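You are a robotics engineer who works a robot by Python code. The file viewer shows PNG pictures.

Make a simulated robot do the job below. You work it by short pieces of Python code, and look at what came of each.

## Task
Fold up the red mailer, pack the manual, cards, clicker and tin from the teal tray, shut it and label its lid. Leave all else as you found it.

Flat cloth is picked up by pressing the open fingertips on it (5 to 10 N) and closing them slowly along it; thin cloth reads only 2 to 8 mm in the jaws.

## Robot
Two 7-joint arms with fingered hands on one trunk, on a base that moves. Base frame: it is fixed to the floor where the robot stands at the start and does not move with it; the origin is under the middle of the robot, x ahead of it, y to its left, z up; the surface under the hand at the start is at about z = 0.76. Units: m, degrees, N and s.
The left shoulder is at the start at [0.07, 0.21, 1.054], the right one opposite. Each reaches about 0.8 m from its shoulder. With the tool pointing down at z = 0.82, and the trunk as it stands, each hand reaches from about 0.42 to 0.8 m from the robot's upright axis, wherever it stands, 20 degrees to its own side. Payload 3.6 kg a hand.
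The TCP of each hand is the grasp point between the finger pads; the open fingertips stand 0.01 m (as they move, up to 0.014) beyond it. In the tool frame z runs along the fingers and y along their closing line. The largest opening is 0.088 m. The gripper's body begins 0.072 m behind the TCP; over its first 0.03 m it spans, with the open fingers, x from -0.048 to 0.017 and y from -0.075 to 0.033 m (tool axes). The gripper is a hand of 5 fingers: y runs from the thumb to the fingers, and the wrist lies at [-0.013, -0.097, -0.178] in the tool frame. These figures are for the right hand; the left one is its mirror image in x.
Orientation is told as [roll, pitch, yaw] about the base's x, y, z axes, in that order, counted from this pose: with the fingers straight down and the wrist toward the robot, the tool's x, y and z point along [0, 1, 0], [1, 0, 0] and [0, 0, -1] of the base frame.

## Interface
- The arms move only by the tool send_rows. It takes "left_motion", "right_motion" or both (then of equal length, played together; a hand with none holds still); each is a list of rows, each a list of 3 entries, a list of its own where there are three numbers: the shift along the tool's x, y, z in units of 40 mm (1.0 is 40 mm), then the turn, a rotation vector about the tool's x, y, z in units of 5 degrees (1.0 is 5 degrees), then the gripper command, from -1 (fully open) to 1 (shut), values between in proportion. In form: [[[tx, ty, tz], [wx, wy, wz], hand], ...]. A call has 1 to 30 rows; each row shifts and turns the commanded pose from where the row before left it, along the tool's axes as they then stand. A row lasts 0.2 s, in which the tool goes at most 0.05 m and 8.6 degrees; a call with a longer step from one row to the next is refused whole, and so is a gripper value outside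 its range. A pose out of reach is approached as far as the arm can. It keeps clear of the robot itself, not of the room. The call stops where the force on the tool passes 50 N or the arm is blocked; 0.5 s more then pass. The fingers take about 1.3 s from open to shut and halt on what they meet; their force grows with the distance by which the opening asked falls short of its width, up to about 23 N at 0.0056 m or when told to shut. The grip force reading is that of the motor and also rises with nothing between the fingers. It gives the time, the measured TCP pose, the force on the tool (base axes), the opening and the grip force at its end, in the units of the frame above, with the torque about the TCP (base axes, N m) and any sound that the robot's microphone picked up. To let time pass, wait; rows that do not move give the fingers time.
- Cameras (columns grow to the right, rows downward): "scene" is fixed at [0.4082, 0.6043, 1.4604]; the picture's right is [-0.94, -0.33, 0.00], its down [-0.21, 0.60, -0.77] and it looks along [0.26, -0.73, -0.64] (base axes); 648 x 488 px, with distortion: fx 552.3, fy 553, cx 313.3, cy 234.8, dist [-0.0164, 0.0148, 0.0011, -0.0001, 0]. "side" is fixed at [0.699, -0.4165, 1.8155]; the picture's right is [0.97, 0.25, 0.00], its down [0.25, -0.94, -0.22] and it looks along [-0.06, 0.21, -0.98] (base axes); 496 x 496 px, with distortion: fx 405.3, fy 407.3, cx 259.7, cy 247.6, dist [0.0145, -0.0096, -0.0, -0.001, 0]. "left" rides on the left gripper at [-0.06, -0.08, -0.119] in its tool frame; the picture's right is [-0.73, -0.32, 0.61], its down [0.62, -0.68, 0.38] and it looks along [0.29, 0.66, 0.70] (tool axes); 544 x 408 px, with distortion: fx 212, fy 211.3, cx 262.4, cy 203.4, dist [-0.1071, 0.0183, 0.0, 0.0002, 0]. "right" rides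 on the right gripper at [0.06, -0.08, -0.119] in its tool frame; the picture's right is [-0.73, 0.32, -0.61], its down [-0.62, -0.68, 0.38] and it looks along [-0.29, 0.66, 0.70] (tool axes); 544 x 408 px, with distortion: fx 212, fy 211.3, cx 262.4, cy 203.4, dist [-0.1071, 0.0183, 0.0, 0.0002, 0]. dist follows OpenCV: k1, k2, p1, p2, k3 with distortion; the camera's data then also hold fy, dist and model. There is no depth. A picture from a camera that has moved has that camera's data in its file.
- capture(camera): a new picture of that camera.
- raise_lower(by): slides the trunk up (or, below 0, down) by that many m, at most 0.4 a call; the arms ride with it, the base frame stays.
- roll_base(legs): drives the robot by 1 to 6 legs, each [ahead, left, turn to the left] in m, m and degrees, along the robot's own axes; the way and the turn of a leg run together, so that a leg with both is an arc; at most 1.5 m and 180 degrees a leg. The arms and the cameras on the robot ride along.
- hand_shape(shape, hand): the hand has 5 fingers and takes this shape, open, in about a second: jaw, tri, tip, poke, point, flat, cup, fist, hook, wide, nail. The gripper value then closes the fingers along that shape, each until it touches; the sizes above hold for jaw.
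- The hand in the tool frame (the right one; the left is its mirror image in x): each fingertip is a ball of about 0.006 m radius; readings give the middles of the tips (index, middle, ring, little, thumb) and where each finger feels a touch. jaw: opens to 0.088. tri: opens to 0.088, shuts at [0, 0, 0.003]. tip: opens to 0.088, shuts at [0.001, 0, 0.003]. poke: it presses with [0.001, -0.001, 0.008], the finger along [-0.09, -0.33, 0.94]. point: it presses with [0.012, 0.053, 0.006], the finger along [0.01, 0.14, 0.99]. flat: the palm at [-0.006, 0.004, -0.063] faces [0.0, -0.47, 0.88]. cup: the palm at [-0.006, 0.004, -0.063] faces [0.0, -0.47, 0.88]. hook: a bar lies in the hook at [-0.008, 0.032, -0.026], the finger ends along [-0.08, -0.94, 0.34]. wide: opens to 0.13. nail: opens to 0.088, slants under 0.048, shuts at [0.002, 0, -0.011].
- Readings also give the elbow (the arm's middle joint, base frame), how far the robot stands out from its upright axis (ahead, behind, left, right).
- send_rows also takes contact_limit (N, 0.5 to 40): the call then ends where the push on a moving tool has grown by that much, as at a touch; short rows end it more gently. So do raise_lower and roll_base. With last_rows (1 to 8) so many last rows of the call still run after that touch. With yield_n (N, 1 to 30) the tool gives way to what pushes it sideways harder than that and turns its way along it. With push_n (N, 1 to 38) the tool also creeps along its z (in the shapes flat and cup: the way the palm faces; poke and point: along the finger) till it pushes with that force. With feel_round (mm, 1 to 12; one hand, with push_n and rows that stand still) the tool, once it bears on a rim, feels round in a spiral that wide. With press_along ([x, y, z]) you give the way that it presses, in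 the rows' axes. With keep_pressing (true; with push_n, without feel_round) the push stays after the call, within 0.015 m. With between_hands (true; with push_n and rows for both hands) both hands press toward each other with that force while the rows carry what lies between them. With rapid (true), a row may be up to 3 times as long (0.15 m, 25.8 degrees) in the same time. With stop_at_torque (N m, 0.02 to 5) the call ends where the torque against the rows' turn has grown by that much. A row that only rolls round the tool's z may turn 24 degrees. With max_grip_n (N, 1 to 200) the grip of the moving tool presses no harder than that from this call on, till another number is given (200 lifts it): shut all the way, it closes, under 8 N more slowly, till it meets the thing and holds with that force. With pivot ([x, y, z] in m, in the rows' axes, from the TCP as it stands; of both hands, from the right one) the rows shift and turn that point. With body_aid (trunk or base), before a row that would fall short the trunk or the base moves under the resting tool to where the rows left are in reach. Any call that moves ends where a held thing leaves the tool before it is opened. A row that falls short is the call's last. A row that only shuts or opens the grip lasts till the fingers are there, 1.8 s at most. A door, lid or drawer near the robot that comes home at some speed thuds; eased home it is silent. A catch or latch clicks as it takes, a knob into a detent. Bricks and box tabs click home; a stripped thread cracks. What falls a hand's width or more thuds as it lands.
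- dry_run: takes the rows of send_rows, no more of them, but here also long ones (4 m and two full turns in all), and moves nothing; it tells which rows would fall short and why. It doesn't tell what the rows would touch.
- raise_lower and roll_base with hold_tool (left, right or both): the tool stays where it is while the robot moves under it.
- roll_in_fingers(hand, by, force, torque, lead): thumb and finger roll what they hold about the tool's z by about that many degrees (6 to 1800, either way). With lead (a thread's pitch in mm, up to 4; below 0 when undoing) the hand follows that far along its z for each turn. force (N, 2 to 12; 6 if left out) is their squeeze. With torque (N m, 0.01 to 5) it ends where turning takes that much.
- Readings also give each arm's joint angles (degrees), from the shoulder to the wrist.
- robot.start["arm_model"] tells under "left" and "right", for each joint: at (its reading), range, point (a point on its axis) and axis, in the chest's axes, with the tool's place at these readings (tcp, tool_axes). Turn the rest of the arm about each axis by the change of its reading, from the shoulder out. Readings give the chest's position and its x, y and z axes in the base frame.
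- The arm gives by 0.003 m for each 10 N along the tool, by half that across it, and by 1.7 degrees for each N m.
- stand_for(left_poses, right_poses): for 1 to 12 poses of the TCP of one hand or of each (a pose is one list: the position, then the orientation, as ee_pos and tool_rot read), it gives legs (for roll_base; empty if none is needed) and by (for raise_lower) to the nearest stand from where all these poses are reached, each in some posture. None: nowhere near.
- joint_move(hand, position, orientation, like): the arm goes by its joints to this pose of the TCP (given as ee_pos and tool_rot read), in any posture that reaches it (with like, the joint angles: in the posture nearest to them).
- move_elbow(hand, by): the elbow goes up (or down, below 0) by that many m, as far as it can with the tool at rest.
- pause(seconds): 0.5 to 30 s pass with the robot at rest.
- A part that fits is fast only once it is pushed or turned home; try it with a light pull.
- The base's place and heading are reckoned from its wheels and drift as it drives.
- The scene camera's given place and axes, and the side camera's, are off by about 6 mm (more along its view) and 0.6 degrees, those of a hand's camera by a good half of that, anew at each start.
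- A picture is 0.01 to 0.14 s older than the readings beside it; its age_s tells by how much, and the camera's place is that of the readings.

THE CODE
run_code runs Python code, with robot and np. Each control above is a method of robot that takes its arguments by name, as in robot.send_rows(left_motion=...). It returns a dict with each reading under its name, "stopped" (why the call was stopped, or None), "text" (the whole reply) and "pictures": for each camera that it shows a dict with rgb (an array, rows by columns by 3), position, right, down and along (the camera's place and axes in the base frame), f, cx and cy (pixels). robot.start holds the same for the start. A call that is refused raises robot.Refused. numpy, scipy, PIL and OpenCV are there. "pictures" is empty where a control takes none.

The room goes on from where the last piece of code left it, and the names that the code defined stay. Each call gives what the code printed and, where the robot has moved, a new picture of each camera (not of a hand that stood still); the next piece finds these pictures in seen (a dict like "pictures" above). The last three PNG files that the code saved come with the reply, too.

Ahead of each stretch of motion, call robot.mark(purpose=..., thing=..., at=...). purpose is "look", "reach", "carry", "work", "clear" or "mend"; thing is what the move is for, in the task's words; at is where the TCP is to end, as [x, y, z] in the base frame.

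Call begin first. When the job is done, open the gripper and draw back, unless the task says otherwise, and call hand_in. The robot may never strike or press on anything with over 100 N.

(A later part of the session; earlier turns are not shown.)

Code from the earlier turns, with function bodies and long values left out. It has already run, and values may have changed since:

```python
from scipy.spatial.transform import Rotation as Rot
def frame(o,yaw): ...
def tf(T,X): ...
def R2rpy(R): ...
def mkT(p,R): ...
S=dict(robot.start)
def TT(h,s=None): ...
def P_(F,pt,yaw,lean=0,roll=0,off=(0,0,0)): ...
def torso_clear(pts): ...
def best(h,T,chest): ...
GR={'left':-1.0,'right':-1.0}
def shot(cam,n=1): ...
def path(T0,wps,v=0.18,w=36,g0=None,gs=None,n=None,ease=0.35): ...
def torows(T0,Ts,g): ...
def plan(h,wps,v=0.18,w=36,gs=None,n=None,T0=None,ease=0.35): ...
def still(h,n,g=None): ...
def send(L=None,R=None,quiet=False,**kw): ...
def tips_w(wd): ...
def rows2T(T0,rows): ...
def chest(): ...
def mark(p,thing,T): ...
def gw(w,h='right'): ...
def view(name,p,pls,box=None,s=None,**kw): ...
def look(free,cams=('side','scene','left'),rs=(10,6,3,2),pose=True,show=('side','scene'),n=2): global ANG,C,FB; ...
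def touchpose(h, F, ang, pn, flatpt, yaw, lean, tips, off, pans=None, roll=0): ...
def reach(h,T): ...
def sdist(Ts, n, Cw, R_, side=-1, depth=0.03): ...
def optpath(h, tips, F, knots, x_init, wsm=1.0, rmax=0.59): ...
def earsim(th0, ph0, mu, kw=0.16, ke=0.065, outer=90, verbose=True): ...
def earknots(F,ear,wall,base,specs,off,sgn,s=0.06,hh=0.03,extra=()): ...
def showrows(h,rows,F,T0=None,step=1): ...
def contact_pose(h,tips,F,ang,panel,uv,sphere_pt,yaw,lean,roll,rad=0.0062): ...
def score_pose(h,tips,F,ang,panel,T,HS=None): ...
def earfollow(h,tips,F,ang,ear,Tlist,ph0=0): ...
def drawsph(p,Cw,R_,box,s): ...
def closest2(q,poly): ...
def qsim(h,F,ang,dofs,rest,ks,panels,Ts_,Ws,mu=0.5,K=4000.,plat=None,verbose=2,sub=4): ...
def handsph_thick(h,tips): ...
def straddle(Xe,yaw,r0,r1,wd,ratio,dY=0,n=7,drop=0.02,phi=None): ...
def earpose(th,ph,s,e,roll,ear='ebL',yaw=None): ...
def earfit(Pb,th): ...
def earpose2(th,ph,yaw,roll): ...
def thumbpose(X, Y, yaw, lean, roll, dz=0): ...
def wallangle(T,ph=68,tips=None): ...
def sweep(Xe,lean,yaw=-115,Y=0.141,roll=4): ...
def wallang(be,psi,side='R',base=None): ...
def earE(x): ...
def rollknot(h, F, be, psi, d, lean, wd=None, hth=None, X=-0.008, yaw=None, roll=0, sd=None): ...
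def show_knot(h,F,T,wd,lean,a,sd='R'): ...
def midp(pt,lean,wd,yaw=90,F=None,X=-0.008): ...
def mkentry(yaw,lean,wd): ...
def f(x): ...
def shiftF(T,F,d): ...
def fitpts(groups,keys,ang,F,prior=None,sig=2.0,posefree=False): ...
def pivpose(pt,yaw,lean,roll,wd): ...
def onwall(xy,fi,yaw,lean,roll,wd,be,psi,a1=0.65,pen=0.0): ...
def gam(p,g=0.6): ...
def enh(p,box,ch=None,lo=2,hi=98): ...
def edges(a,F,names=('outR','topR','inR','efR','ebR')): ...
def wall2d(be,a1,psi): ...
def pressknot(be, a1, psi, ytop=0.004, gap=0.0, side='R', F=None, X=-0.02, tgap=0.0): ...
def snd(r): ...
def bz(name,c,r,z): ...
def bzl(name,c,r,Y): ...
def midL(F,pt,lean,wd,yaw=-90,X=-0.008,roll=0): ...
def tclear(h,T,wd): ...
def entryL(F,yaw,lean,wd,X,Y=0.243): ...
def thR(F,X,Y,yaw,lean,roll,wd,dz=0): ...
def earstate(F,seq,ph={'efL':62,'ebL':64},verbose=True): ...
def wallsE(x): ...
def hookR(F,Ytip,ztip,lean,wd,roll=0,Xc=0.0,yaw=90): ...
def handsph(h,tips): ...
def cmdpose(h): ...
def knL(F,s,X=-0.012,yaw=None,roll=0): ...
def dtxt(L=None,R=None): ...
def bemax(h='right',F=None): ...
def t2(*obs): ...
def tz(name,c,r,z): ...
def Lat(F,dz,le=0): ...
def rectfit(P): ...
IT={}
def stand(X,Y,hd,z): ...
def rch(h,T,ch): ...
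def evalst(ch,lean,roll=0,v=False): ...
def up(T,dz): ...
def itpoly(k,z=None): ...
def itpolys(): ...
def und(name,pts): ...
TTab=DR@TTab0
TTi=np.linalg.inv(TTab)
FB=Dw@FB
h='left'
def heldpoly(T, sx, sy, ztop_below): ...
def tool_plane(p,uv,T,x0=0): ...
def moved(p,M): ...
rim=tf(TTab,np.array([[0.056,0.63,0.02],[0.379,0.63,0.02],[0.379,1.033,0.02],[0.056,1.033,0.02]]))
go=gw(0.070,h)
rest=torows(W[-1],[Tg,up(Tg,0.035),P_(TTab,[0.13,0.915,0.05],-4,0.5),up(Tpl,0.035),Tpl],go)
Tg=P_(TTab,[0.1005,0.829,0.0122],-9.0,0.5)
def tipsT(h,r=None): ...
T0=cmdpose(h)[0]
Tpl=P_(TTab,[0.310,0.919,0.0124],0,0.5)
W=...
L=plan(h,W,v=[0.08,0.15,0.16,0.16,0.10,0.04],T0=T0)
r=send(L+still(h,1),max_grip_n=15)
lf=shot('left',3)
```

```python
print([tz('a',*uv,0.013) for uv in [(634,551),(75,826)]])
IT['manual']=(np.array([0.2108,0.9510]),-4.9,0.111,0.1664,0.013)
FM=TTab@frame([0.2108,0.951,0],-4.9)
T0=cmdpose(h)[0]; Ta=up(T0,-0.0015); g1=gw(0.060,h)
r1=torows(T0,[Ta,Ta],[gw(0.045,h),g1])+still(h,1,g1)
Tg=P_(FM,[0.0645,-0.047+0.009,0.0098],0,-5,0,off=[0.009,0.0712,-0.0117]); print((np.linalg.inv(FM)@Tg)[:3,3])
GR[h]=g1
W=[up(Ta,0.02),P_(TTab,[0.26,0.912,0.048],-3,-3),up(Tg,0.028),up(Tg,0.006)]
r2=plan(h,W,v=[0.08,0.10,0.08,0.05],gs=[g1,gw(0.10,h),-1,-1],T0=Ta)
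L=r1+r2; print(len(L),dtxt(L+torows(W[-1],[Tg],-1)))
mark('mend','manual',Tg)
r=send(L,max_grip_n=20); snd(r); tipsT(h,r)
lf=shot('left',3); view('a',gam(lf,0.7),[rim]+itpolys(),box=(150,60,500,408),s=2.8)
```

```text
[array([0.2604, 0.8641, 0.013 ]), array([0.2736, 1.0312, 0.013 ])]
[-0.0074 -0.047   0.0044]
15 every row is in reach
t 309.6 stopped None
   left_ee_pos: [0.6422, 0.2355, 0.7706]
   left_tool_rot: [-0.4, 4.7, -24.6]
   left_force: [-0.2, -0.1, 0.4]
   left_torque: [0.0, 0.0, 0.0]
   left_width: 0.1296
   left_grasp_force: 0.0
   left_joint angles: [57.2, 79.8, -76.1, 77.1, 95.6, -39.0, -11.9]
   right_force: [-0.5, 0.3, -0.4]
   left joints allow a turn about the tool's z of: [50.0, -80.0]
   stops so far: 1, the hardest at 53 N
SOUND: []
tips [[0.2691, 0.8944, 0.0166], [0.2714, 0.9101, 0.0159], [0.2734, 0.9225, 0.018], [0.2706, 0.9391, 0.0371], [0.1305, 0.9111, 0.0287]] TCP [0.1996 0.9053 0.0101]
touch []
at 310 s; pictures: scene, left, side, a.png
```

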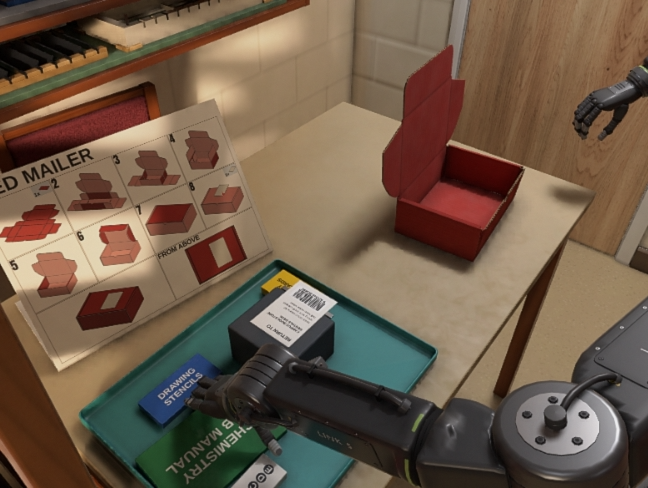

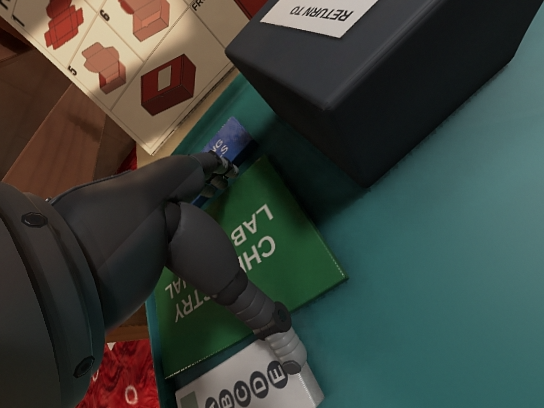

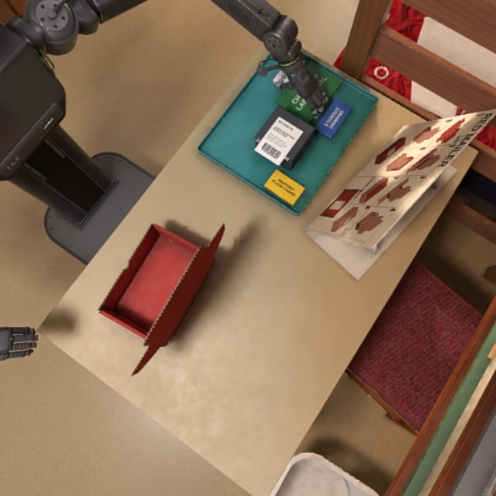

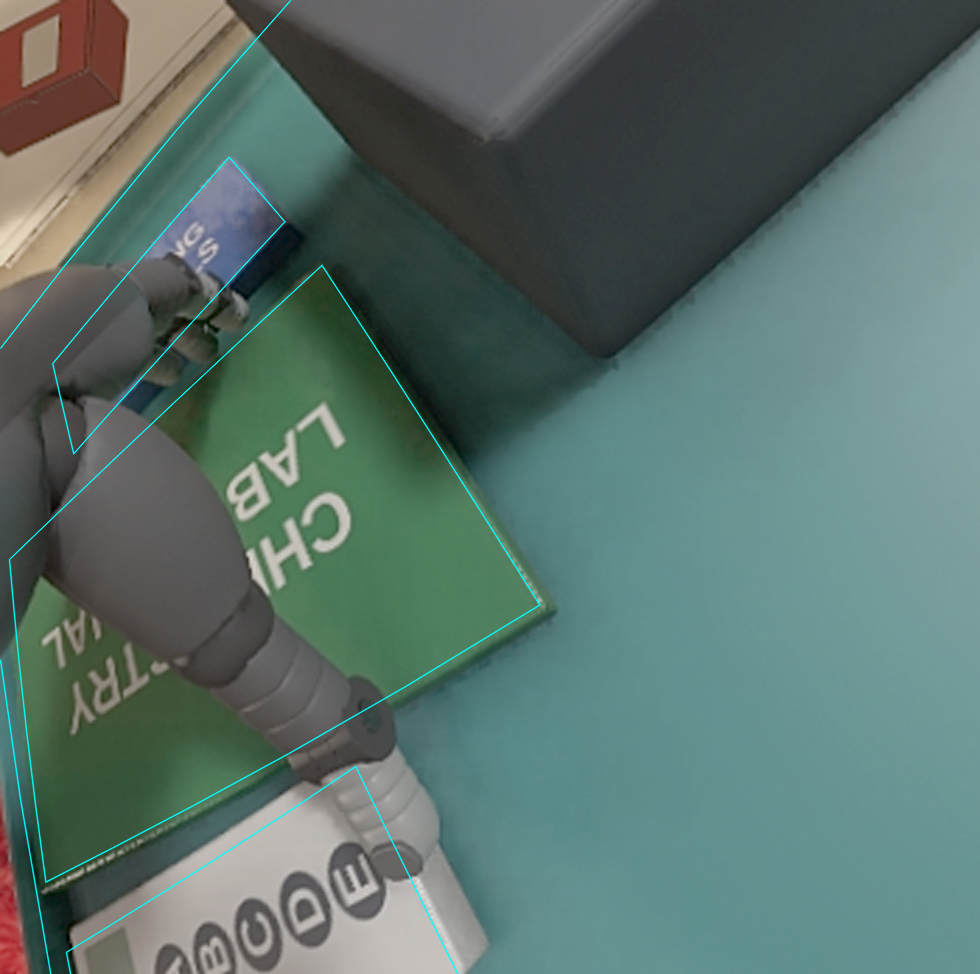

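```python
T0=cmdpose(h)[0]; Ta=up(T0,-0.0085)
L=torows(T0,[up(T0,-0.003),up(T0,-0.006),Ta,Ta,Ta],-1)
r=send(L,max_grip_n=20); tipsT(h,r); print(S['left_fingertips'])
r=send(still(h,1,gw(0.106,h)),max_grip_n=20); tipsT(h,r); print(S['left_fingertips'])
```

```text
t 310.9 stopped None
   left_ee_pos: [0.6412, 0.2348, 0.7634]
   left_tool_rot: [-0.2, 4.4, -24.7]
   left_force: [0.2, 0.8, 2.6]
   left_mean force: [-0.83, 0.47, 2.36]
   left_torque: [-0.04, -0.17, 0.03]
   left_width: 0.1296
   left_grasp_force: 0.1
   left_touch: [-, [0.0092, 0.0749, -0.0059], -, -, -]
   left_joint angles: [56.4, 79.1, -76.2, 76.2, 95.9, -37.7, -12.4]
   right_force: [0.1, -0.8, 0.3]
   left joints allow a turn about the tool's z of: [50.0, -80.0]
   stops so far: 1, the hardest at 53 N
tips [[0.2683, 0.8933, 0.0098], [0.2705, 0.9086, 0.0092], [0.2727, 0.9213, 0.0113], [0.2699, 0.9379, 0.0304], [0.1297, 0.9102, 0.0212]] TCP [0.1989 0.9043 0.0029]
touch [None, [0.2745, 0.9075, 0.003], None, None, None]
[[-0.0055, 0.0694, -0.0122], [0.01, 0.0704, -0.0118], [0.0228, 0.0714, -0.014], [0.039, 0.0658, -0.0328], [0.0003, -0.0706, -0.0129]]
t 312.2 stopped None
   left_ee_pos: [0.6426, 0.2339, 0.7656]
   left_tool_rot: [-0.2, 3.9, -24.7]
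   left_force: [0.3, 0.0, 6.0]
   left_mean force: [0.52, -0.08, 4.98]
   left_torque: [-0.1, -0.3, 0.0]
   left_width: 0.1212
   left_grasp_force: 4.9
   left_touch: [[-0.0047, 0.0614, -0.0074], [0.0095, 0.0712, -0.0024], [0.024, 0.0593, -0.0087], -, [-0.0002, -0.0563, -0.0038]]
   left_joint angles: [56.4, 79.3, -76.1, 76.4, 96.0, -37.3, -12.5]
   right_force: [-0.2, -1.1, -0.4]
   left joints allow a turn about the tool's z of: [50.0, -80.0]
   stops so far: 1, the hardest at 53 N
tips [[0.2648, 0.8943, 0.0088], [0.2695, 0.9086, 0.0091], [0.2663, 0.9215, 0.0092], [0.2631, 0.9348, 0.0251], [0.1391, 0.9081, 0.0149]] TCP [0.2005 0.9039 0.0051]
touch [[0.2617, 0.8943, 0.0083], [0.2722, 0.9077, 0.0026], [0.2619, 0.9231, 0.0097], None, [0.1447, 0.9082, 0.0127]]
[[-0.0045, 0.0645, -0.0081], [0.0101, 0.068, -0.0087], [0.0227, 0.0638, -0.0085], [0.0357, 0.0585, -0.0242], [-0.0008, -0.062, -0.0056]]
at 312 s; pictures: scene, left, side
```

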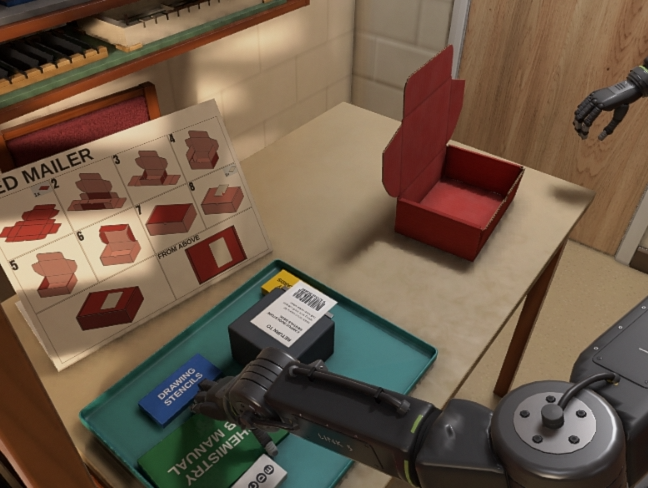

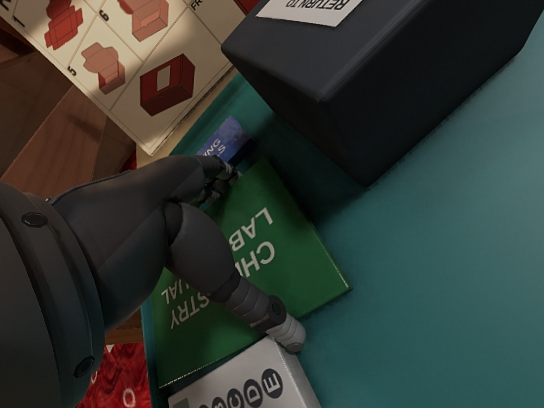

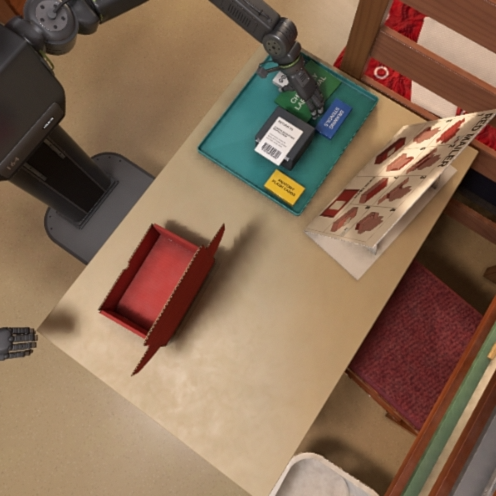

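```python
T0=cmdpose(h)[0]
Tg=P_(TTab,[0.2022,0.9038,0.0032],-4.9,0.6)
go=gw(0.126,h)
Ts,_=path(T0,[Tg],n=3)
L=still(h,1,go)+torows(T0,Ts,go)+still(h,1,gw(0.10,h))
r=send(L,max_grip_n=8); tipsT(h,r); print(S['left_fingertips'])
lf=shot('left',3); view('a',gam(lf,0.7),[rim]+itpolys(),box=(130,60,480,408),s=2.8)
```

```text
t 316.1 stopped None
   left_ee_pos: [0.6434, 0.2325, 0.7658]
   left_tool_rot: [0.1, 0.6, -25.1]
   left_force: [-1.8, 0.2, 2.2]
   left_torque: [-0.01, -0.07, -0.03]
   left_width: 0.1151
   left_grasp_force: 5.2
   left_touch: [[-0.0054, 0.0568, -0.0084], [0.0078, 0.063, -0.0015], [0.0235, 0.0571, -0.008], -, [0.0, -0.0582, -0.0086]]
   left_joint angles: [54.7, 80.5, -75.9, 78.0, 97.4, -32.6, -13.8]
   right_force: [1.0, 0.5, -1.1]
   left joints allow a turn about the tool's z of: [60.0, 0.0]
   stops so far: 1, the hardest at 53 N
tips [[0.2646, 0.8923, 0.0111], [0.2653, 0.906, 0.0099], [0.2654, 0.9203, 0.0105], [0.2594, 0.9353, 0.026], [0.1394, 0.9082, 0.0132]] TCP [0.2017 0.9029 0.0053]
touch [[0.2579, 0.8926, 0.0131], [0.2652, 0.9052, 0.0062], [0.2607, 0.9213, 0.0127], None, [0.1438, 0.9079, 0.0145]]
[[-0.0051, 0.0635, -0.0065], [0.0086, 0.063, -0.0052], [0.0229, 0.0619, -0.0058], [0.0373, 0.0544, -0.0212], [-0.0001, -0.0626, -0.0072]]
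at 316 s; pictures: scene, left, side, a.png
```

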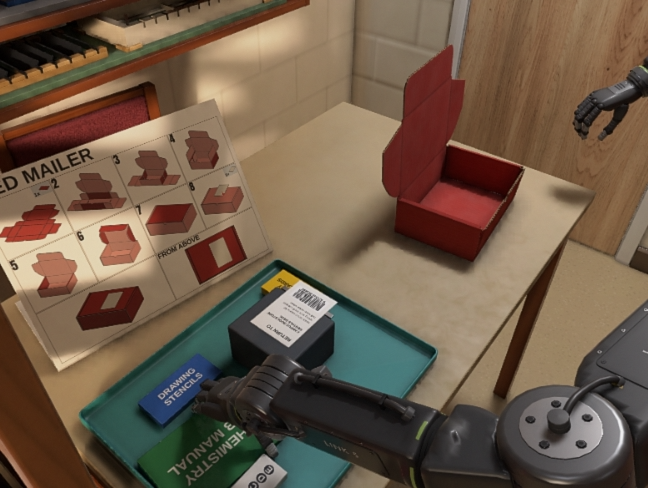

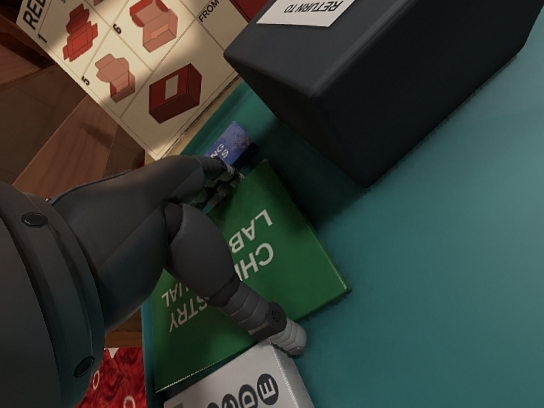

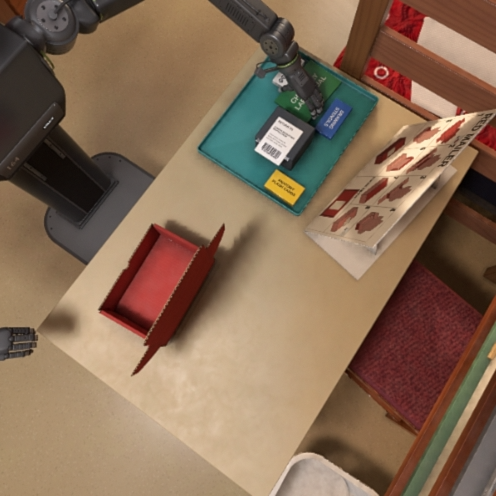

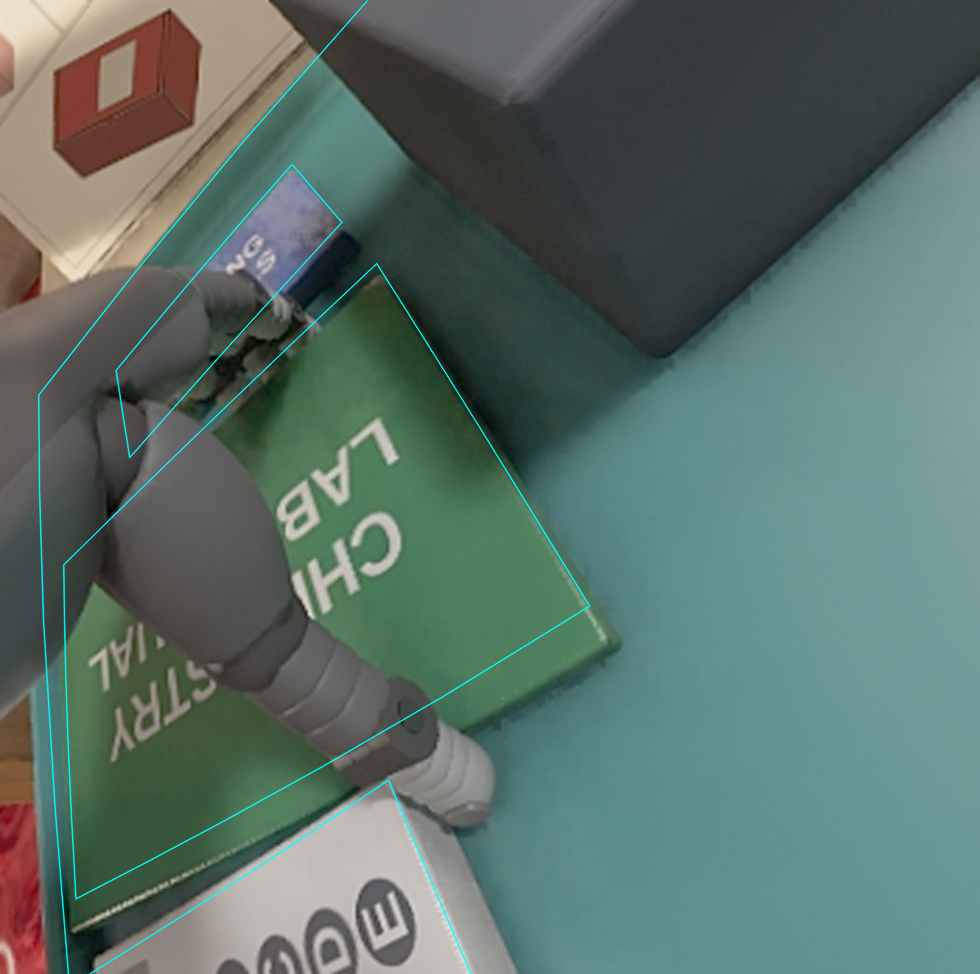

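```python
T0=cmdpose(h)[0]
def rotabout(T,p,ax,deg):
    R=Rot.from_rotvec(np.array(ax,float)/np.linalg.norm(ax)*np.radians(deg)).as_matrix(); return mkT(p+R@(T[:3,3]-p),R@T[:3,:3])
def shT(T,d): 
    U=T.copy(); U[:3,3]+=TTab[:3,:3]@np.array(d,float); return U
piv=tf(TTab,np.array([0.1455,0.908,0.0038])); axY=T0[:3,0].copy(); axY[2]=0
angs=[1.5,4,8,12.5,17,20.5,22.5]
Ts=[shT(rotabout(T0,piv,axY,-a),[0.007*a/22.5,-0.002*a/22.5,-0.0008*min(1,a/4)]) for a in angs]
print(R2rpy(Ts[-1][:3,:3]))
L=torows(T0,Ts,GR[h])+still(h,1); print(dtxt(L))
mark('work','manual',Ts[-1])
r=send(L,max_grip_n=8); tipsT(h,r); print(S['left_fingertips'])
```

```text
[  0.0996 -21.9    -25.0999]
every row is in reach
t 318.2 stopped None
   left_ee_pos: [0.6427, 0.2327, 0.7865]
   left_tool_rot: [0.2, -21.2, -24.9]
   left_force: [-0.3, -0.2, 5.3]
   left_torque: [0.13, 0.27, -0.01]
   left_width: 0.1134
   left_grasp_force: 8.2
   left_touch: [[-0.0049, 0.0583, -0.0081], [0.0084, 0.0581, -0.0047], [0.0234, 0.0584, -0.0067], -, [0.002, -0.06, -0.006]]
   left_joint angles: [7.1, 87.5, -37.1, 86.5, 162.1, -6.4, -76.7]
   right_force: [0.0, -0.6, 0.2]
   left joints allow a turn about the tool's z of: [80.0, 0.0]
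   stops so far: 1, the hardest at 53 N
tips [[0.2559, 0.8935, 0.0541], [0.2577, 0.9066, 0.053], [0.2583, 0.921, 0.0539], [0.2469, 0.9364, 0.0656], [0.1405, 0.9074, 0.0086]] TCP [0.201  0.9028 0.026 ]
touch [[0.2518, 0.8936, 0.0546], [0.254, 0.9068, 0.0514], [0.2547, 0.9218, 0.0534], None, [0.1432, 0.9096, 0.0099]]
[[-0.0047, 0.0619, -0.0062], [0.0085, 0.0622, -0.0048], [0.0229, 0.0619, -0.0058], [0.0373, 0.0544, -0.0212], [-0.0005, -0.0628, -0.0057]]
at 318 s; pictures: scene, left, side
```

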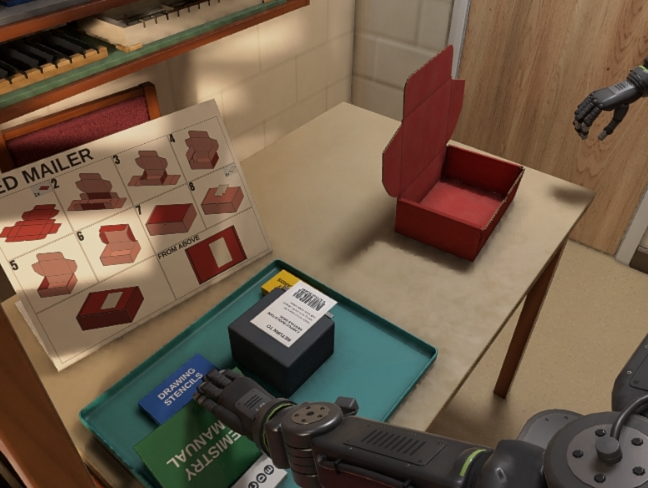

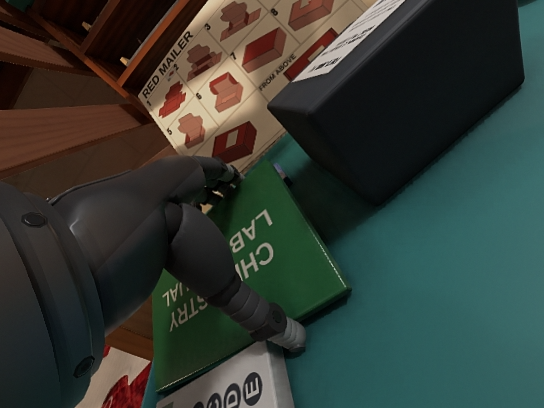

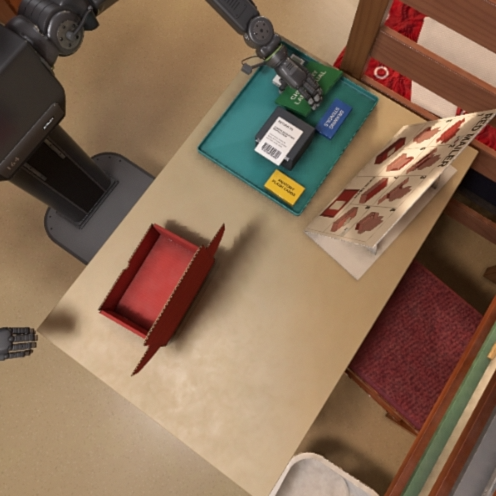

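```python
T0=cmdpose(h)[0]; print(S['left_elbow'])
th=tf(TT(h),np.array(S['left_fingertips'][4]))
def slid(u):
    T=rotabout(T0,th,[0,0,1],4.9*u); T=rotabout(T,th,T[:3,0],-1.2*u); return shT(T,[0.1025*u,-0.013*min(1,u*1.5),0.0009*min(1,u*10)])
us=[0.03,0.10,0.21,0.34,0.47,0.60,0.73,0.85,0.94,0.985,1.0]
Ts=[slid(u) for u in us]; L=torows(T0,Ts,GR[h])
d=robot.dry_run(left_motion=L); print(d['text'])
Cs_,Rs_,Ns_=handsph('left',np.array(S['left_fingertips']))
def boxd(P,lo,hi): return np.linalg.norm(np.maximum(np.maximum(np.array(lo)-P,P-np.array(hi)),0),axis=1)
OBS={'disp':([0.178,0.721,0],[0.296,0.829,0.078]),'label':([0.196,0.688,0.078],[0.274,0.804,0.082]),'rimN':([0.042,0.625,0],[0.048,1.04,0.021]),'rimF':([0.378,0.625,0],[0.384,1.04,0.021]),'rimR':([0.042,0.623,0],[0.384,0.630,0.021]),'rimL':([0.042,1.035,0],[0.384,1.042,0.021]),'clicker':([0.10,0.92,0],[0.145,1.026,0.02]),'card':([0.42,0.57,0],[0.6,1.05,0.25])}
def obsclear(h,T,tips,thr=0.015,skip=()):
    Cs_,Rs_,Ns_=handsph(h,tips); P=tf(TTi@T,Cs_); out={}
    for k,(lo,hi) in OBS.items():
        if k in skip: continue
        d=boxd(P,lo,hi)-Rs_; i=d.argmin()
        if d[i]<thr: out[k]=(str(Ns_[i]),round(d[i]*1000))
    return out
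for T in Ts[::2]: print((TTi@T)[:3,3].round(3),obsclear(h,T,np.array(S['left_fingertips']),0.025))
```

```text
[0.262, 0.3562, 1.0642]
every row is in reach
left fingertips at the last pose, as now bent (base frame): [[0.789, 0.165, 0.819], [0.794, 0.178, 0.818], [0.798, 0.191, 0.819], [0.792, 0.208, 0.83], [0.683, 0.209, 0.77]]
[0.208 0.902 0.026] {'clicker': ('thumb', 7)}
[0.226 0.899 0.026] {'disp': ('little', 24), 'clicker': ('thumb', 20)}
[0.253 0.896 0.027] {'disp': ('little', 21)}
[0.279 0.893 0.027] {'disp': ('cam', 25)}
[0.301 0.894 0.027] {'disp': ('cam', 14)}
[0.307 0.895 0.028] {'disp': ('cam', 13), 'label': ('cam', 24)}
at 318 s; pictures: scene, side
```

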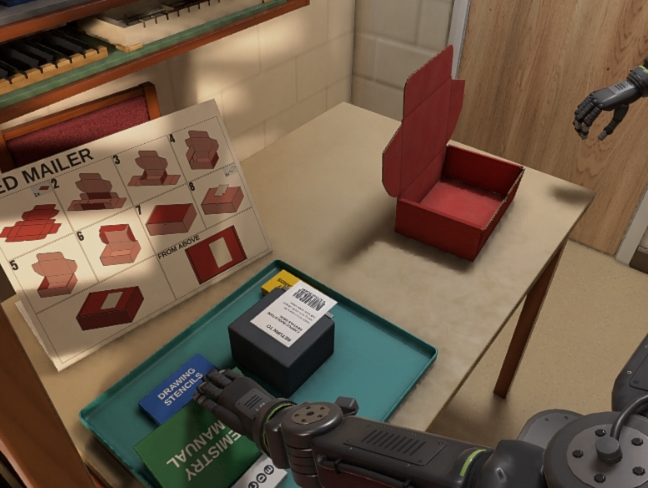

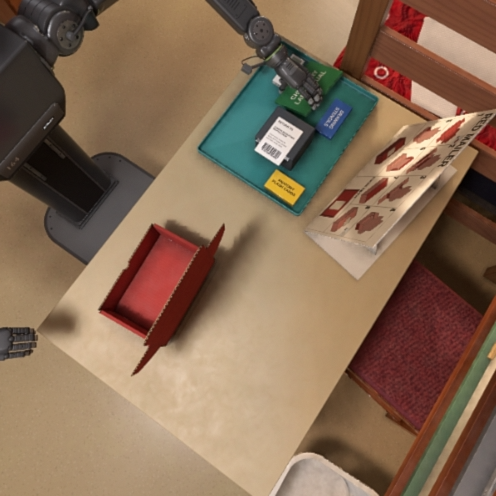

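```python
def mytips(h):
    t=np.array(S[h+'_fingertips']); 
    return t*[-1,1,1] if h=='left' else t
def slid(u):
    T=rotabout(T0,th,[0,0,1],4.9*u); T=rotabout(T,th,T[:3,0],-1.2*u); return shT(T,[0.1015*u,-0.010*min(1,u*1.5),0.0009*min(1,u*10)])
Ts=[slid(u) for u in us]; L=torows(T0,Ts,GR[h])+still(h,1)
mark('work','manual',Ts[-1])
r=send(L,max_grip_n=8); tipsT(h,r); print(S['left_fingertips'])
```

```text
t 320.8 stopped None
   left_ee_pos: [0.7401, 0.1906, 0.7894]
   left_tool_rot: [-0.1, -22.8, -20.3]
   left_force: [-0.1, 1.0, 0.9]
   left_torque: [-0.02, 0.08, 0.01]
   left_width: 0.1129
   left_grasp_force: 7.7
   left_touch: [[-0.005, 0.0573, -0.0074], [0.0087, 0.0565, -0.0048], [0.0226, 0.0571, -0.0071], -, [-0.0001, -0.0589, -0.0069]]
   left_joint angles: [57.1, 71.3, -78.8, 68.3, 110.6, -8.4, -24.4]
   right_force: [0.2, 0.0, -0.3]
   left joints allow a turn about the tool's z of: [0.0, 0.0]
   stops so far: 1, the hardest at 53 N
tips [[0.3616, 0.892, 0.0586], [0.3624, 0.9052, 0.0574], [0.3608, 0.9194, 0.0576], [0.349, 0.934, 0.0695], [0.2468, 0.8965, 0.0098]] TCP [0.3069 0.8968 0.0289]
touch [[0.3569, 0.8917, 0.0579], [0.3572, 0.9054, 0.0552], [0.3569, 0.9193, 0.0575], None, [0.25, 0.8969, 0.0124]]
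[[-0.0047, 0.0619, -0.0062], [0.0085, 0.0622, -0.0048], [0.0227, 0.0607, -0.0057], [0.0373, 0.0544, -0.0212], [-0.0005, -0.0628, -0.0057]]
at 321 s; pictures: scene, left, side
```

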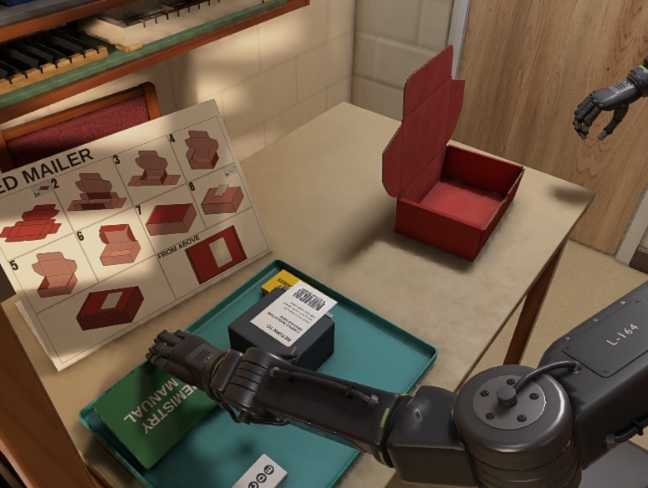

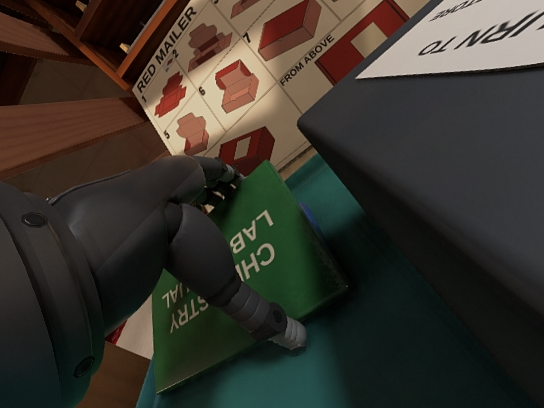

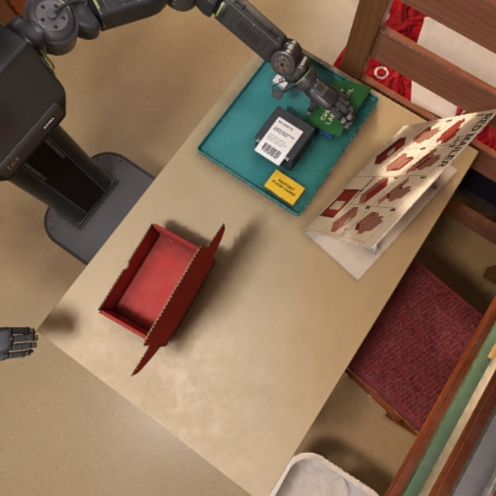

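```python
T0=cmdpose(h)[0]
piv=tf(TTab,np.array([0.283,0.9,0.0162])); axY=T0[:3,0].copy(); axY[2]=0
angs=[1.5,5,9.5,14,18,20.5,21.5]
Ts=[shT(rotabout(T0,piv,axY,a),[-0.003*a/21.5,0,0]) for a in angs]
for T in Ts[-2:]: print(tf(TTi@T,np.array(S['left_fingertips'])).round(4).tolist())
L=torows(T0,Ts,GR[h])+still(h,1); print(dtxt(L))
mark('work','manual',Ts[-1])
r=send(L,max_grip_n=8); tipsT(h,r); print(S['left_fingertips'])
ch=chest()
for nm,T in [('pinch',P_(TTab,[0.27,0.941,0.028],0,45)),('pinch_up',P_(TTab,[0.25,0.941,0.19],0,25)),('box_up',P_(FB,[-0.02,0,0.2],0,25)),('box_up2',P_(FB,[-0.02,0,0.2],0,10)),('box1',P_(FB,[0.01,0,0.08],0,40)),('box2',P_(FB,[-0.015,0,0.02],0,15))]:
    sc,q,pts=best(h,T,ch); print(nm,round(reach(h,T),3),round(float(sc),1),np.degrees(q).round(0),round(torso_clear(pts),3))
```

```text
[[0.3678, 0.8925, 0.0288], [0.3682, 0.9057, 0.0274], [0.3667, 0.9199, 0.0282], [0.3598, 0.9345, 0.0434], [0.2432, 0.8971, 0.0233]]
[[0.3679, 0.8925, 0.0273], [0.3682, 0.9057, 0.0259], [0.3668, 0.9199, 0.0267], [0.3601, 0.9345, 0.042], [0.2432, 0.8971, 0.0239]]
every row is in reach
t 322.5 stopped None
   left_ee_pos: [0.7397, 0.1913, 0.7801]
   left_tool_rot: [-0.1, -1.9, -20.2]
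   left_force: [0.9, 0.6, -0.1]
   left_torque: [0.0, 0.04, 0.0]
   left_width: 0.1129
   left_grasp_force: 7.8
   left_touch: [[-0.0049, 0.0571, -0.0086], [0.0096, 0.0574, -0.0051], [0.0228, 0.0567, -0.0074], -, [0.0004, -0.0585, -0.007]]
   left_joint angles: [70.3, 62.6, -86.1, 54.8, 99.7, -35.3, -13.8]
   right_force: [0.4, 0.6, -0.1]
   left joints allow a turn about the tool's z of: [20.0, 0.0]
   stops so far: 1, the hardest at 53 N
tips [[0.368, 0.8926, 0.0279], [0.3683, 0.9058, 0.0264], [0.3668, 0.92, 0.0273], [0.36, 0.9346, 0.0425], [0.2441, 0.8979, 0.023]] TCP [0.3063 0.8973 0.0196]
touch [[0.3631, 0.8924, 0.0301], [0.3635, 0.9069, 0.0266], [0.3628, 0.9201, 0.0288], None, [0.2476, 0.8978, 0.0247]]
[[-0.0047, 0.0619, -0.0062], [0.0085, 0.0622, -0.0048], [0.0227, 0.0607, -0.0057], [0.0373, 0.0544, -0.0212], [0.0005, -0.0621, -0.0055]]
pinch 0.54 60.5 [ 14.  67. -30.  64.  31.  21.  40.] 0.308
pinch_up 0.488 32.6 [-20. 114. -14.  83.  29.  12.  85.] 0.315
box_up 0.4 3.2 [ 129.  -13. -121.  107.   63.  -78.  132.] 0.147
box_up2 0.422 9.4 [ 126.   -6. -117.  101.   75.  -72.  117.] 0.166
box1 0.439 -3.8 [ 13. -15. -51.  97. -61. -69.  55.] -0.008
box2 0.447 -7.1 [ 12. -20. -43.  95. -44. -79.  43.] -0.014
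at 322 s; pictures: scene, left, side
```

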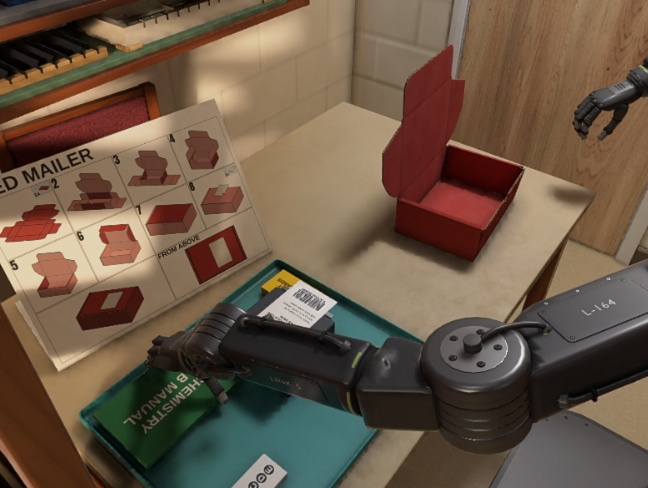

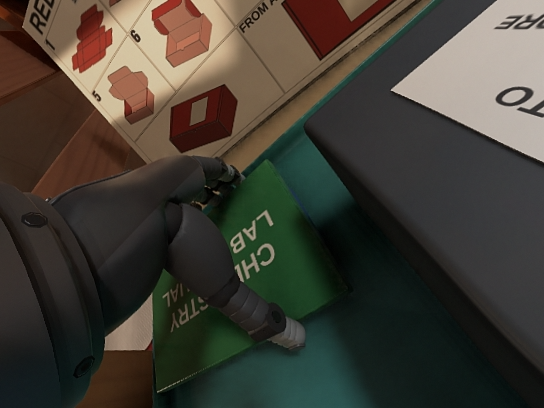

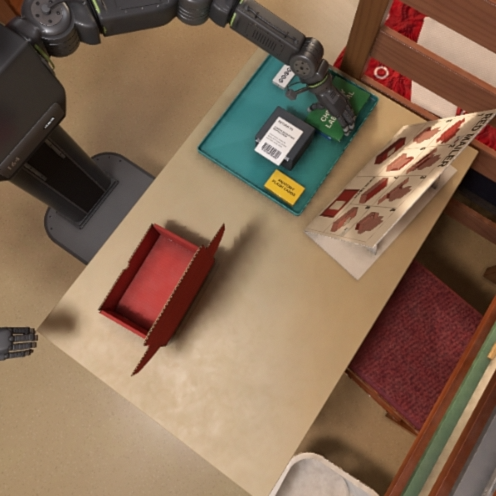

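```python
T0=cmdpose(h)[0]
OBS['manual']=([0.251,0.858,0.016],[0.363,1.025,0.025]); OBS['floor']=([0.04,0.62,0],[0.385,1.04,0.0035])
def thumb_off(w): return tips_w(w)[4]*[-1,1,1]
wp=0.044
Tpre=P_(TTab,[0.234,0.9405,0.0135],0,45,0,off=thumb_off(wp))
g1=gw(0.122,h); gp=gw(wp,h)
Ta=rotabout(T0,tf(TT(h),np.array(S['left_fingertips'][4])),T0[:3,0],1.0)
r1=torows(T0,[Ta,Ta],[gw(0.116,h),g1])+still(h,1,g1)
gs_=GR[h]; GR[h]=g1
W=[shT(Ta,[-0.001,0.002,0.018]),P_(TTab,[0.285,0.925,0.062],0,17),P_(TTab,[0.255,0.9405,0.052],0,38),Tpre]
r2=plan(h,W,v=[0.07,0.12,0.12,0.08],w=30,gs=[g1,gw(0.09,h),gw(0.052,h),gp],T0=Ta); GR[h]=gs_
L=r1+r2; print(len(L),dtxt(L))
for T,row in zip(rows2T(T0,L),L): print((TTi@T)[:3,3].round(3),obsclear(h,T,tips_w((1-row[2])/2*0.13),0.015))
```

```text
14 every row is in reach
[0.306 0.897 0.018] {'rimF': ('middle', 3), 'manual': ('index', 1)}
[0.306 0.897 0.018] {'rimF': ('middle', 2), 'manual': ('ring', 4)}
[0.306 0.897 0.018] {'rimF': ('middle', 2), 'manual': ('ring', 4)}
[0.306 0.897 0.022] {'rimF': ('middle', 6), 'manual': ('ring', 6)}
[0.306 0.898 0.033] {'manual': ('middle', 14)}
[0.303 0.903 0.045] {}
[0.295 0.914 0.056] {}
[0.286 0.924 0.062] {}
[0.278 0.93  0.061] {}
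[0.268 0.936 0.059] {}
[0.259 0.939 0.056] {}
[0.255 0.941 0.051] {'manual': ('thumb', 14)}
[0.253 0.941 0.04 ] {'manual': ('thumb', 12), 'floor': ('thumb', 8)}
[0.253 0.941 0.035] {'manual': ('thumb', 11), 'floor': ('thumb', 4)}
at 322 s; pictures: scene, side
```

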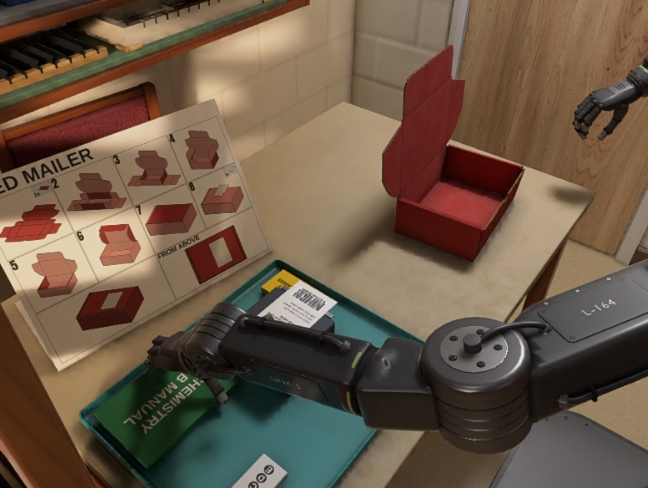

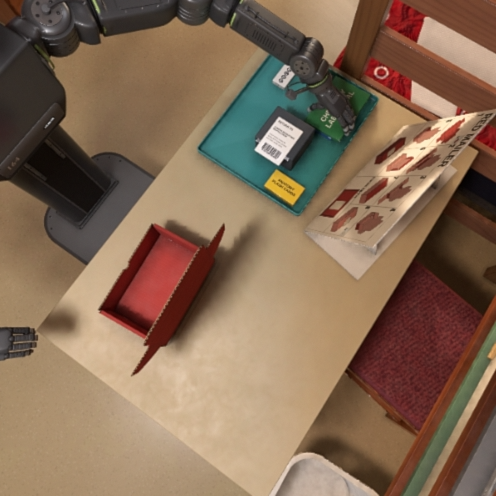

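```python
r1=torows(T0,[T0,T0],[gw(0.116,h),g1])+still(h,1,g1)
GR[h]=g1
W[0]=shT(T0,[-0.001,0.002,0.018])
r2=plan(h,W,v=[0.07,0.11,0.11,0.07],w=28,gs=[g1,gw(0.088,h),gw(0.05,h),gp],T0=T0); GR[h]=gs_
L=r1+r2
mark('reach','manual',shT(Tpre,[0.018,0,-0.004]))
r=send(L,max_grip_n=200); snd(r); tipsT(h,r); print(S['left_fingertips'])
IT['manual']=(np.array([0.307,0.9415]),0,0.111,0.1664,0.025)
lf=shot('left',4); view('a',gam(lf,0.7),[itpoly('manual'),itpoly('manual',0.016),itpoly('tin')],box=(110,100,400,400),s=3.3)
sc=shot('scene',3); view('b',gam(sc,0.7),[itpoly('manual'),itpoly('manual',0.016),itpoly('tin')],box=(70,340,290,488),s=5)
```

```text
t 326.3 stopped None
   left_ee_pos: [0.7046, 0.2507, 0.7951]
   left_tool_rot: [0.1, -44.8, -20.0]
   left_force: [-0.3, -0.4, 0.4]
   left_torque: [0.0, 0.0, 0.02]
   left_width: 0.0438
   left_grasp_force: 0.0
   left_joint angles: [-1.1, 56.2, 2.7, 69.4, 152.3, -18.6, -97.8]
   right_force: [0.0, -0.7, 0.2]
   left joints allow a turn about the tool's z of: [80.0, -50.0]
   stops so far: 1, the hardest at 53 N
SOUND: []
tips [[0.2745, 0.937, 0.0513], [0.2751, 0.9504, 0.0525], [0.2728, 0.9642, 0.0553], [0.2665, 0.9762, 0.0625], [0.2351, 0.9409, 0.0135]] TCP [0.2529 0.941  0.0346]
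touch []
[[-0.0041, 0.0271, 0.0033], [0.0093, 0.0284, 0.003], [0.0231, 0.0288, -0.0006], [0.0351, 0.0294, -0.0101], [-0.0001, -0.0275, 0.0024]]
at 326 s; pictures: scene, left, side, a.png, b.png
```

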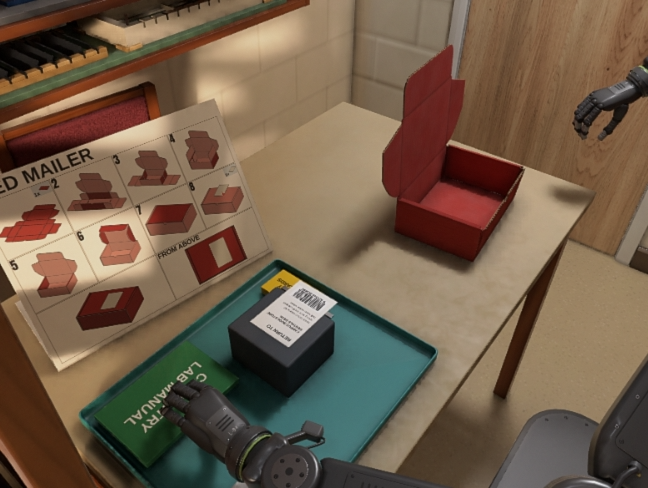

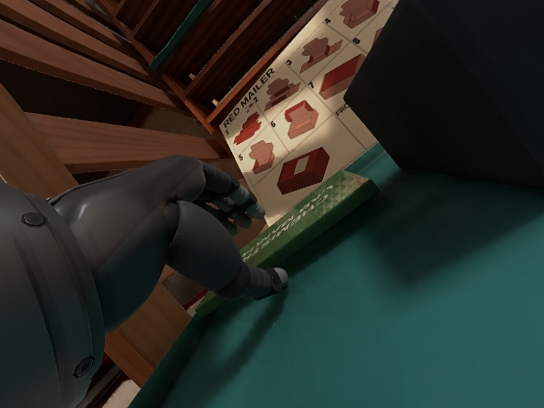

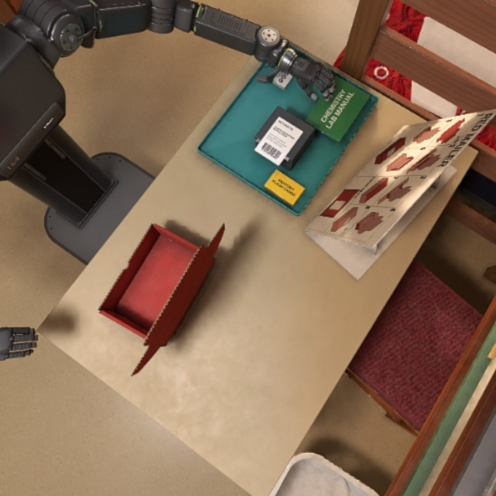

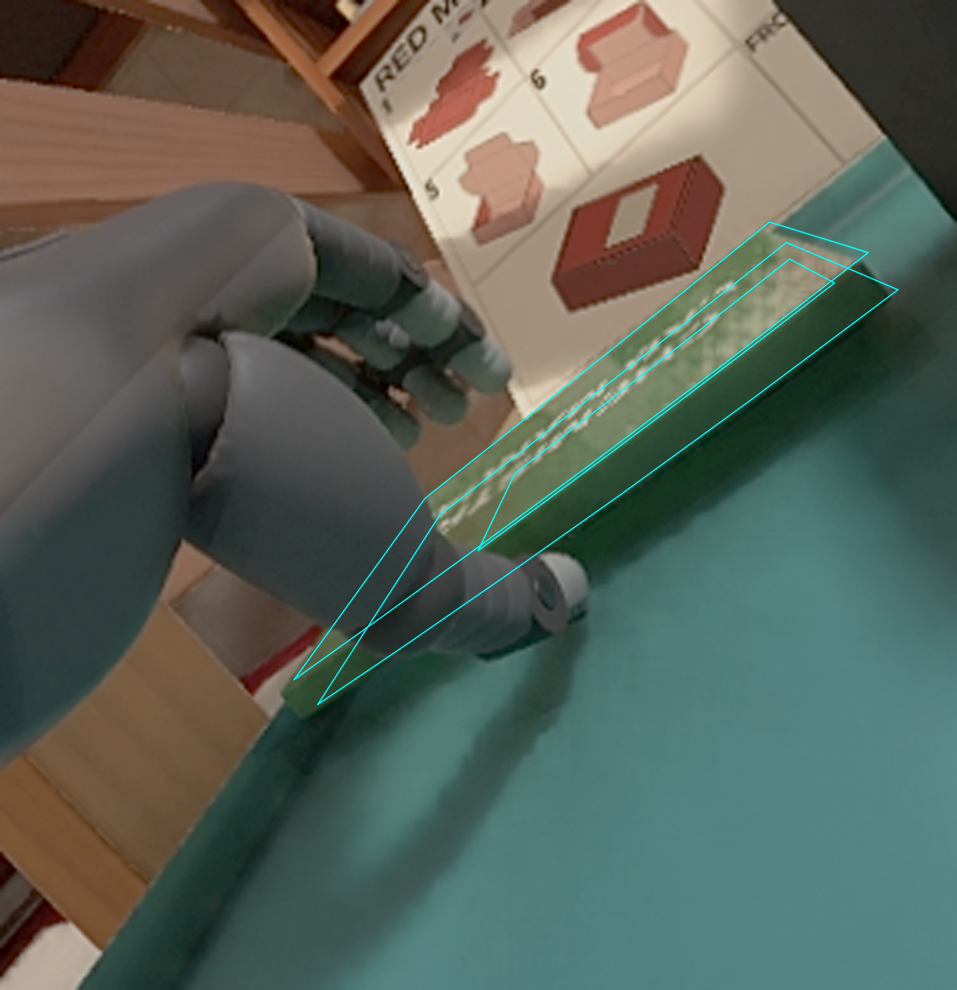

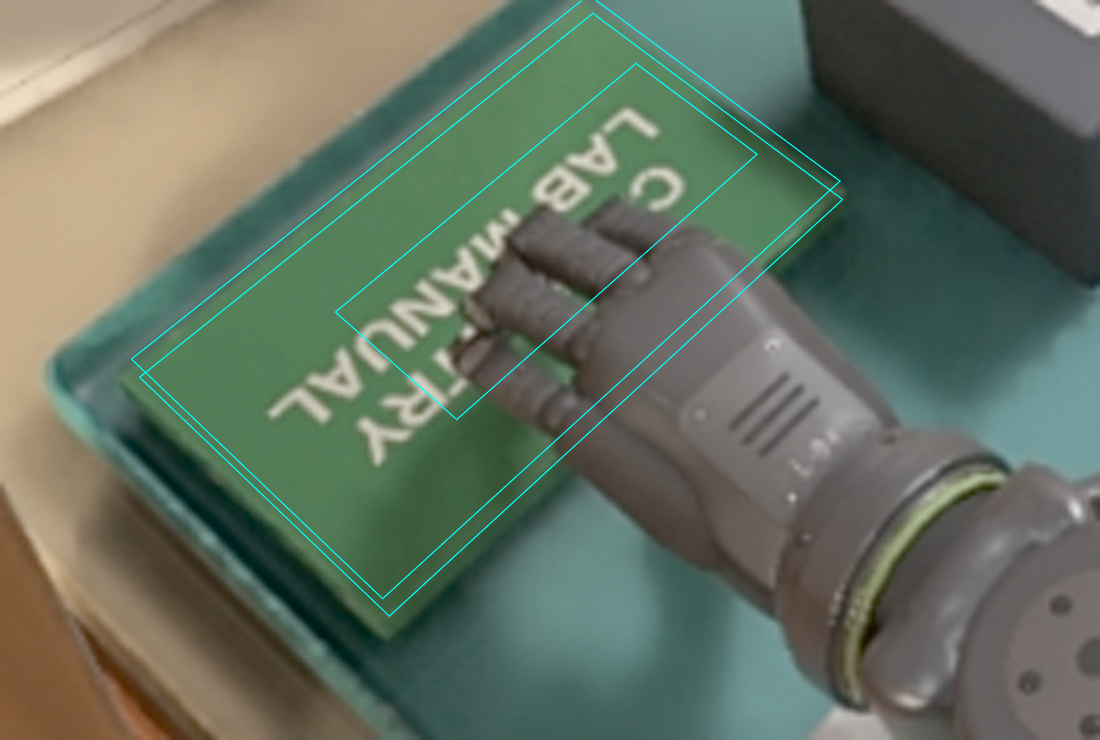

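```python
T0=cmdpose(h)[0]
ds=[(0.002,0.001,-0.003),(0.007,0.002,-0.0046),(0.012,0.002,-0.0048),(0.016,0.002,-0.0043),(0.020,0.002,-0.003),(0.023,0.002,-0.0012),(0.024,0.002,0.0)]
Ts=[shT(T0,d) for d in ds]; L=torows(T0,Ts,GR[h])+still(h,1); print(dtxt(L))
r=send(L); snd(r); tipsT(h,r)
lf=shot('left',4); view('a',gam(lf,0.6),[itpoly('manual'),itpoly('manual',0.016)],box=(110,100,430,400),s=3.3)
sc=shot('scene',3); view('b',gam(sc,0.7),[itpoly('manual'),itpoly('manual',0.016),itpoly('tin')],box=(70,340,290,488),s=5)
```

```text
every row is in reach
t 328.1 stopped None
   left_ee_pos: [0.7276, 0.2431, 0.7971]
   left_tool_rot: [0.0, -44.8, -20.0]
   left_force: [-0.9, -0.2, -0.2]
   left_torque: [0.02, 0.03, -0.02]
   left_width: 0.0474
   left_grasp_force: 0.1
   left_touch: [-, -, -, -, [-0.0003, -0.0273, 0.005]]
   left_joint angles: [7.8, 52.0, 2.1, 63.3, 137.6, -22.0, -89.2]
   right_force: [-0.1, 0.4, 0.4]
   left joints allow a turn about the tool's z of: [50.0, -50.0]
   stops so far: 1, the hardest at 53 N
SOUND: []
tips [[0.2997, 0.9367, 0.0538], [0.2994, 0.9512, 0.0545], [0.2971, 0.965, 0.0573], [0.2908, 0.977, 0.0645], [0.2574, 0.9413, 0.0127]] TCP [0.2771 0.9418 0.0366]
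touch [None, None, None, None, [0.2613, 0.9415, 0.0138]]
at 328 s; pictures: scene, left, side, a.png, b.png
```

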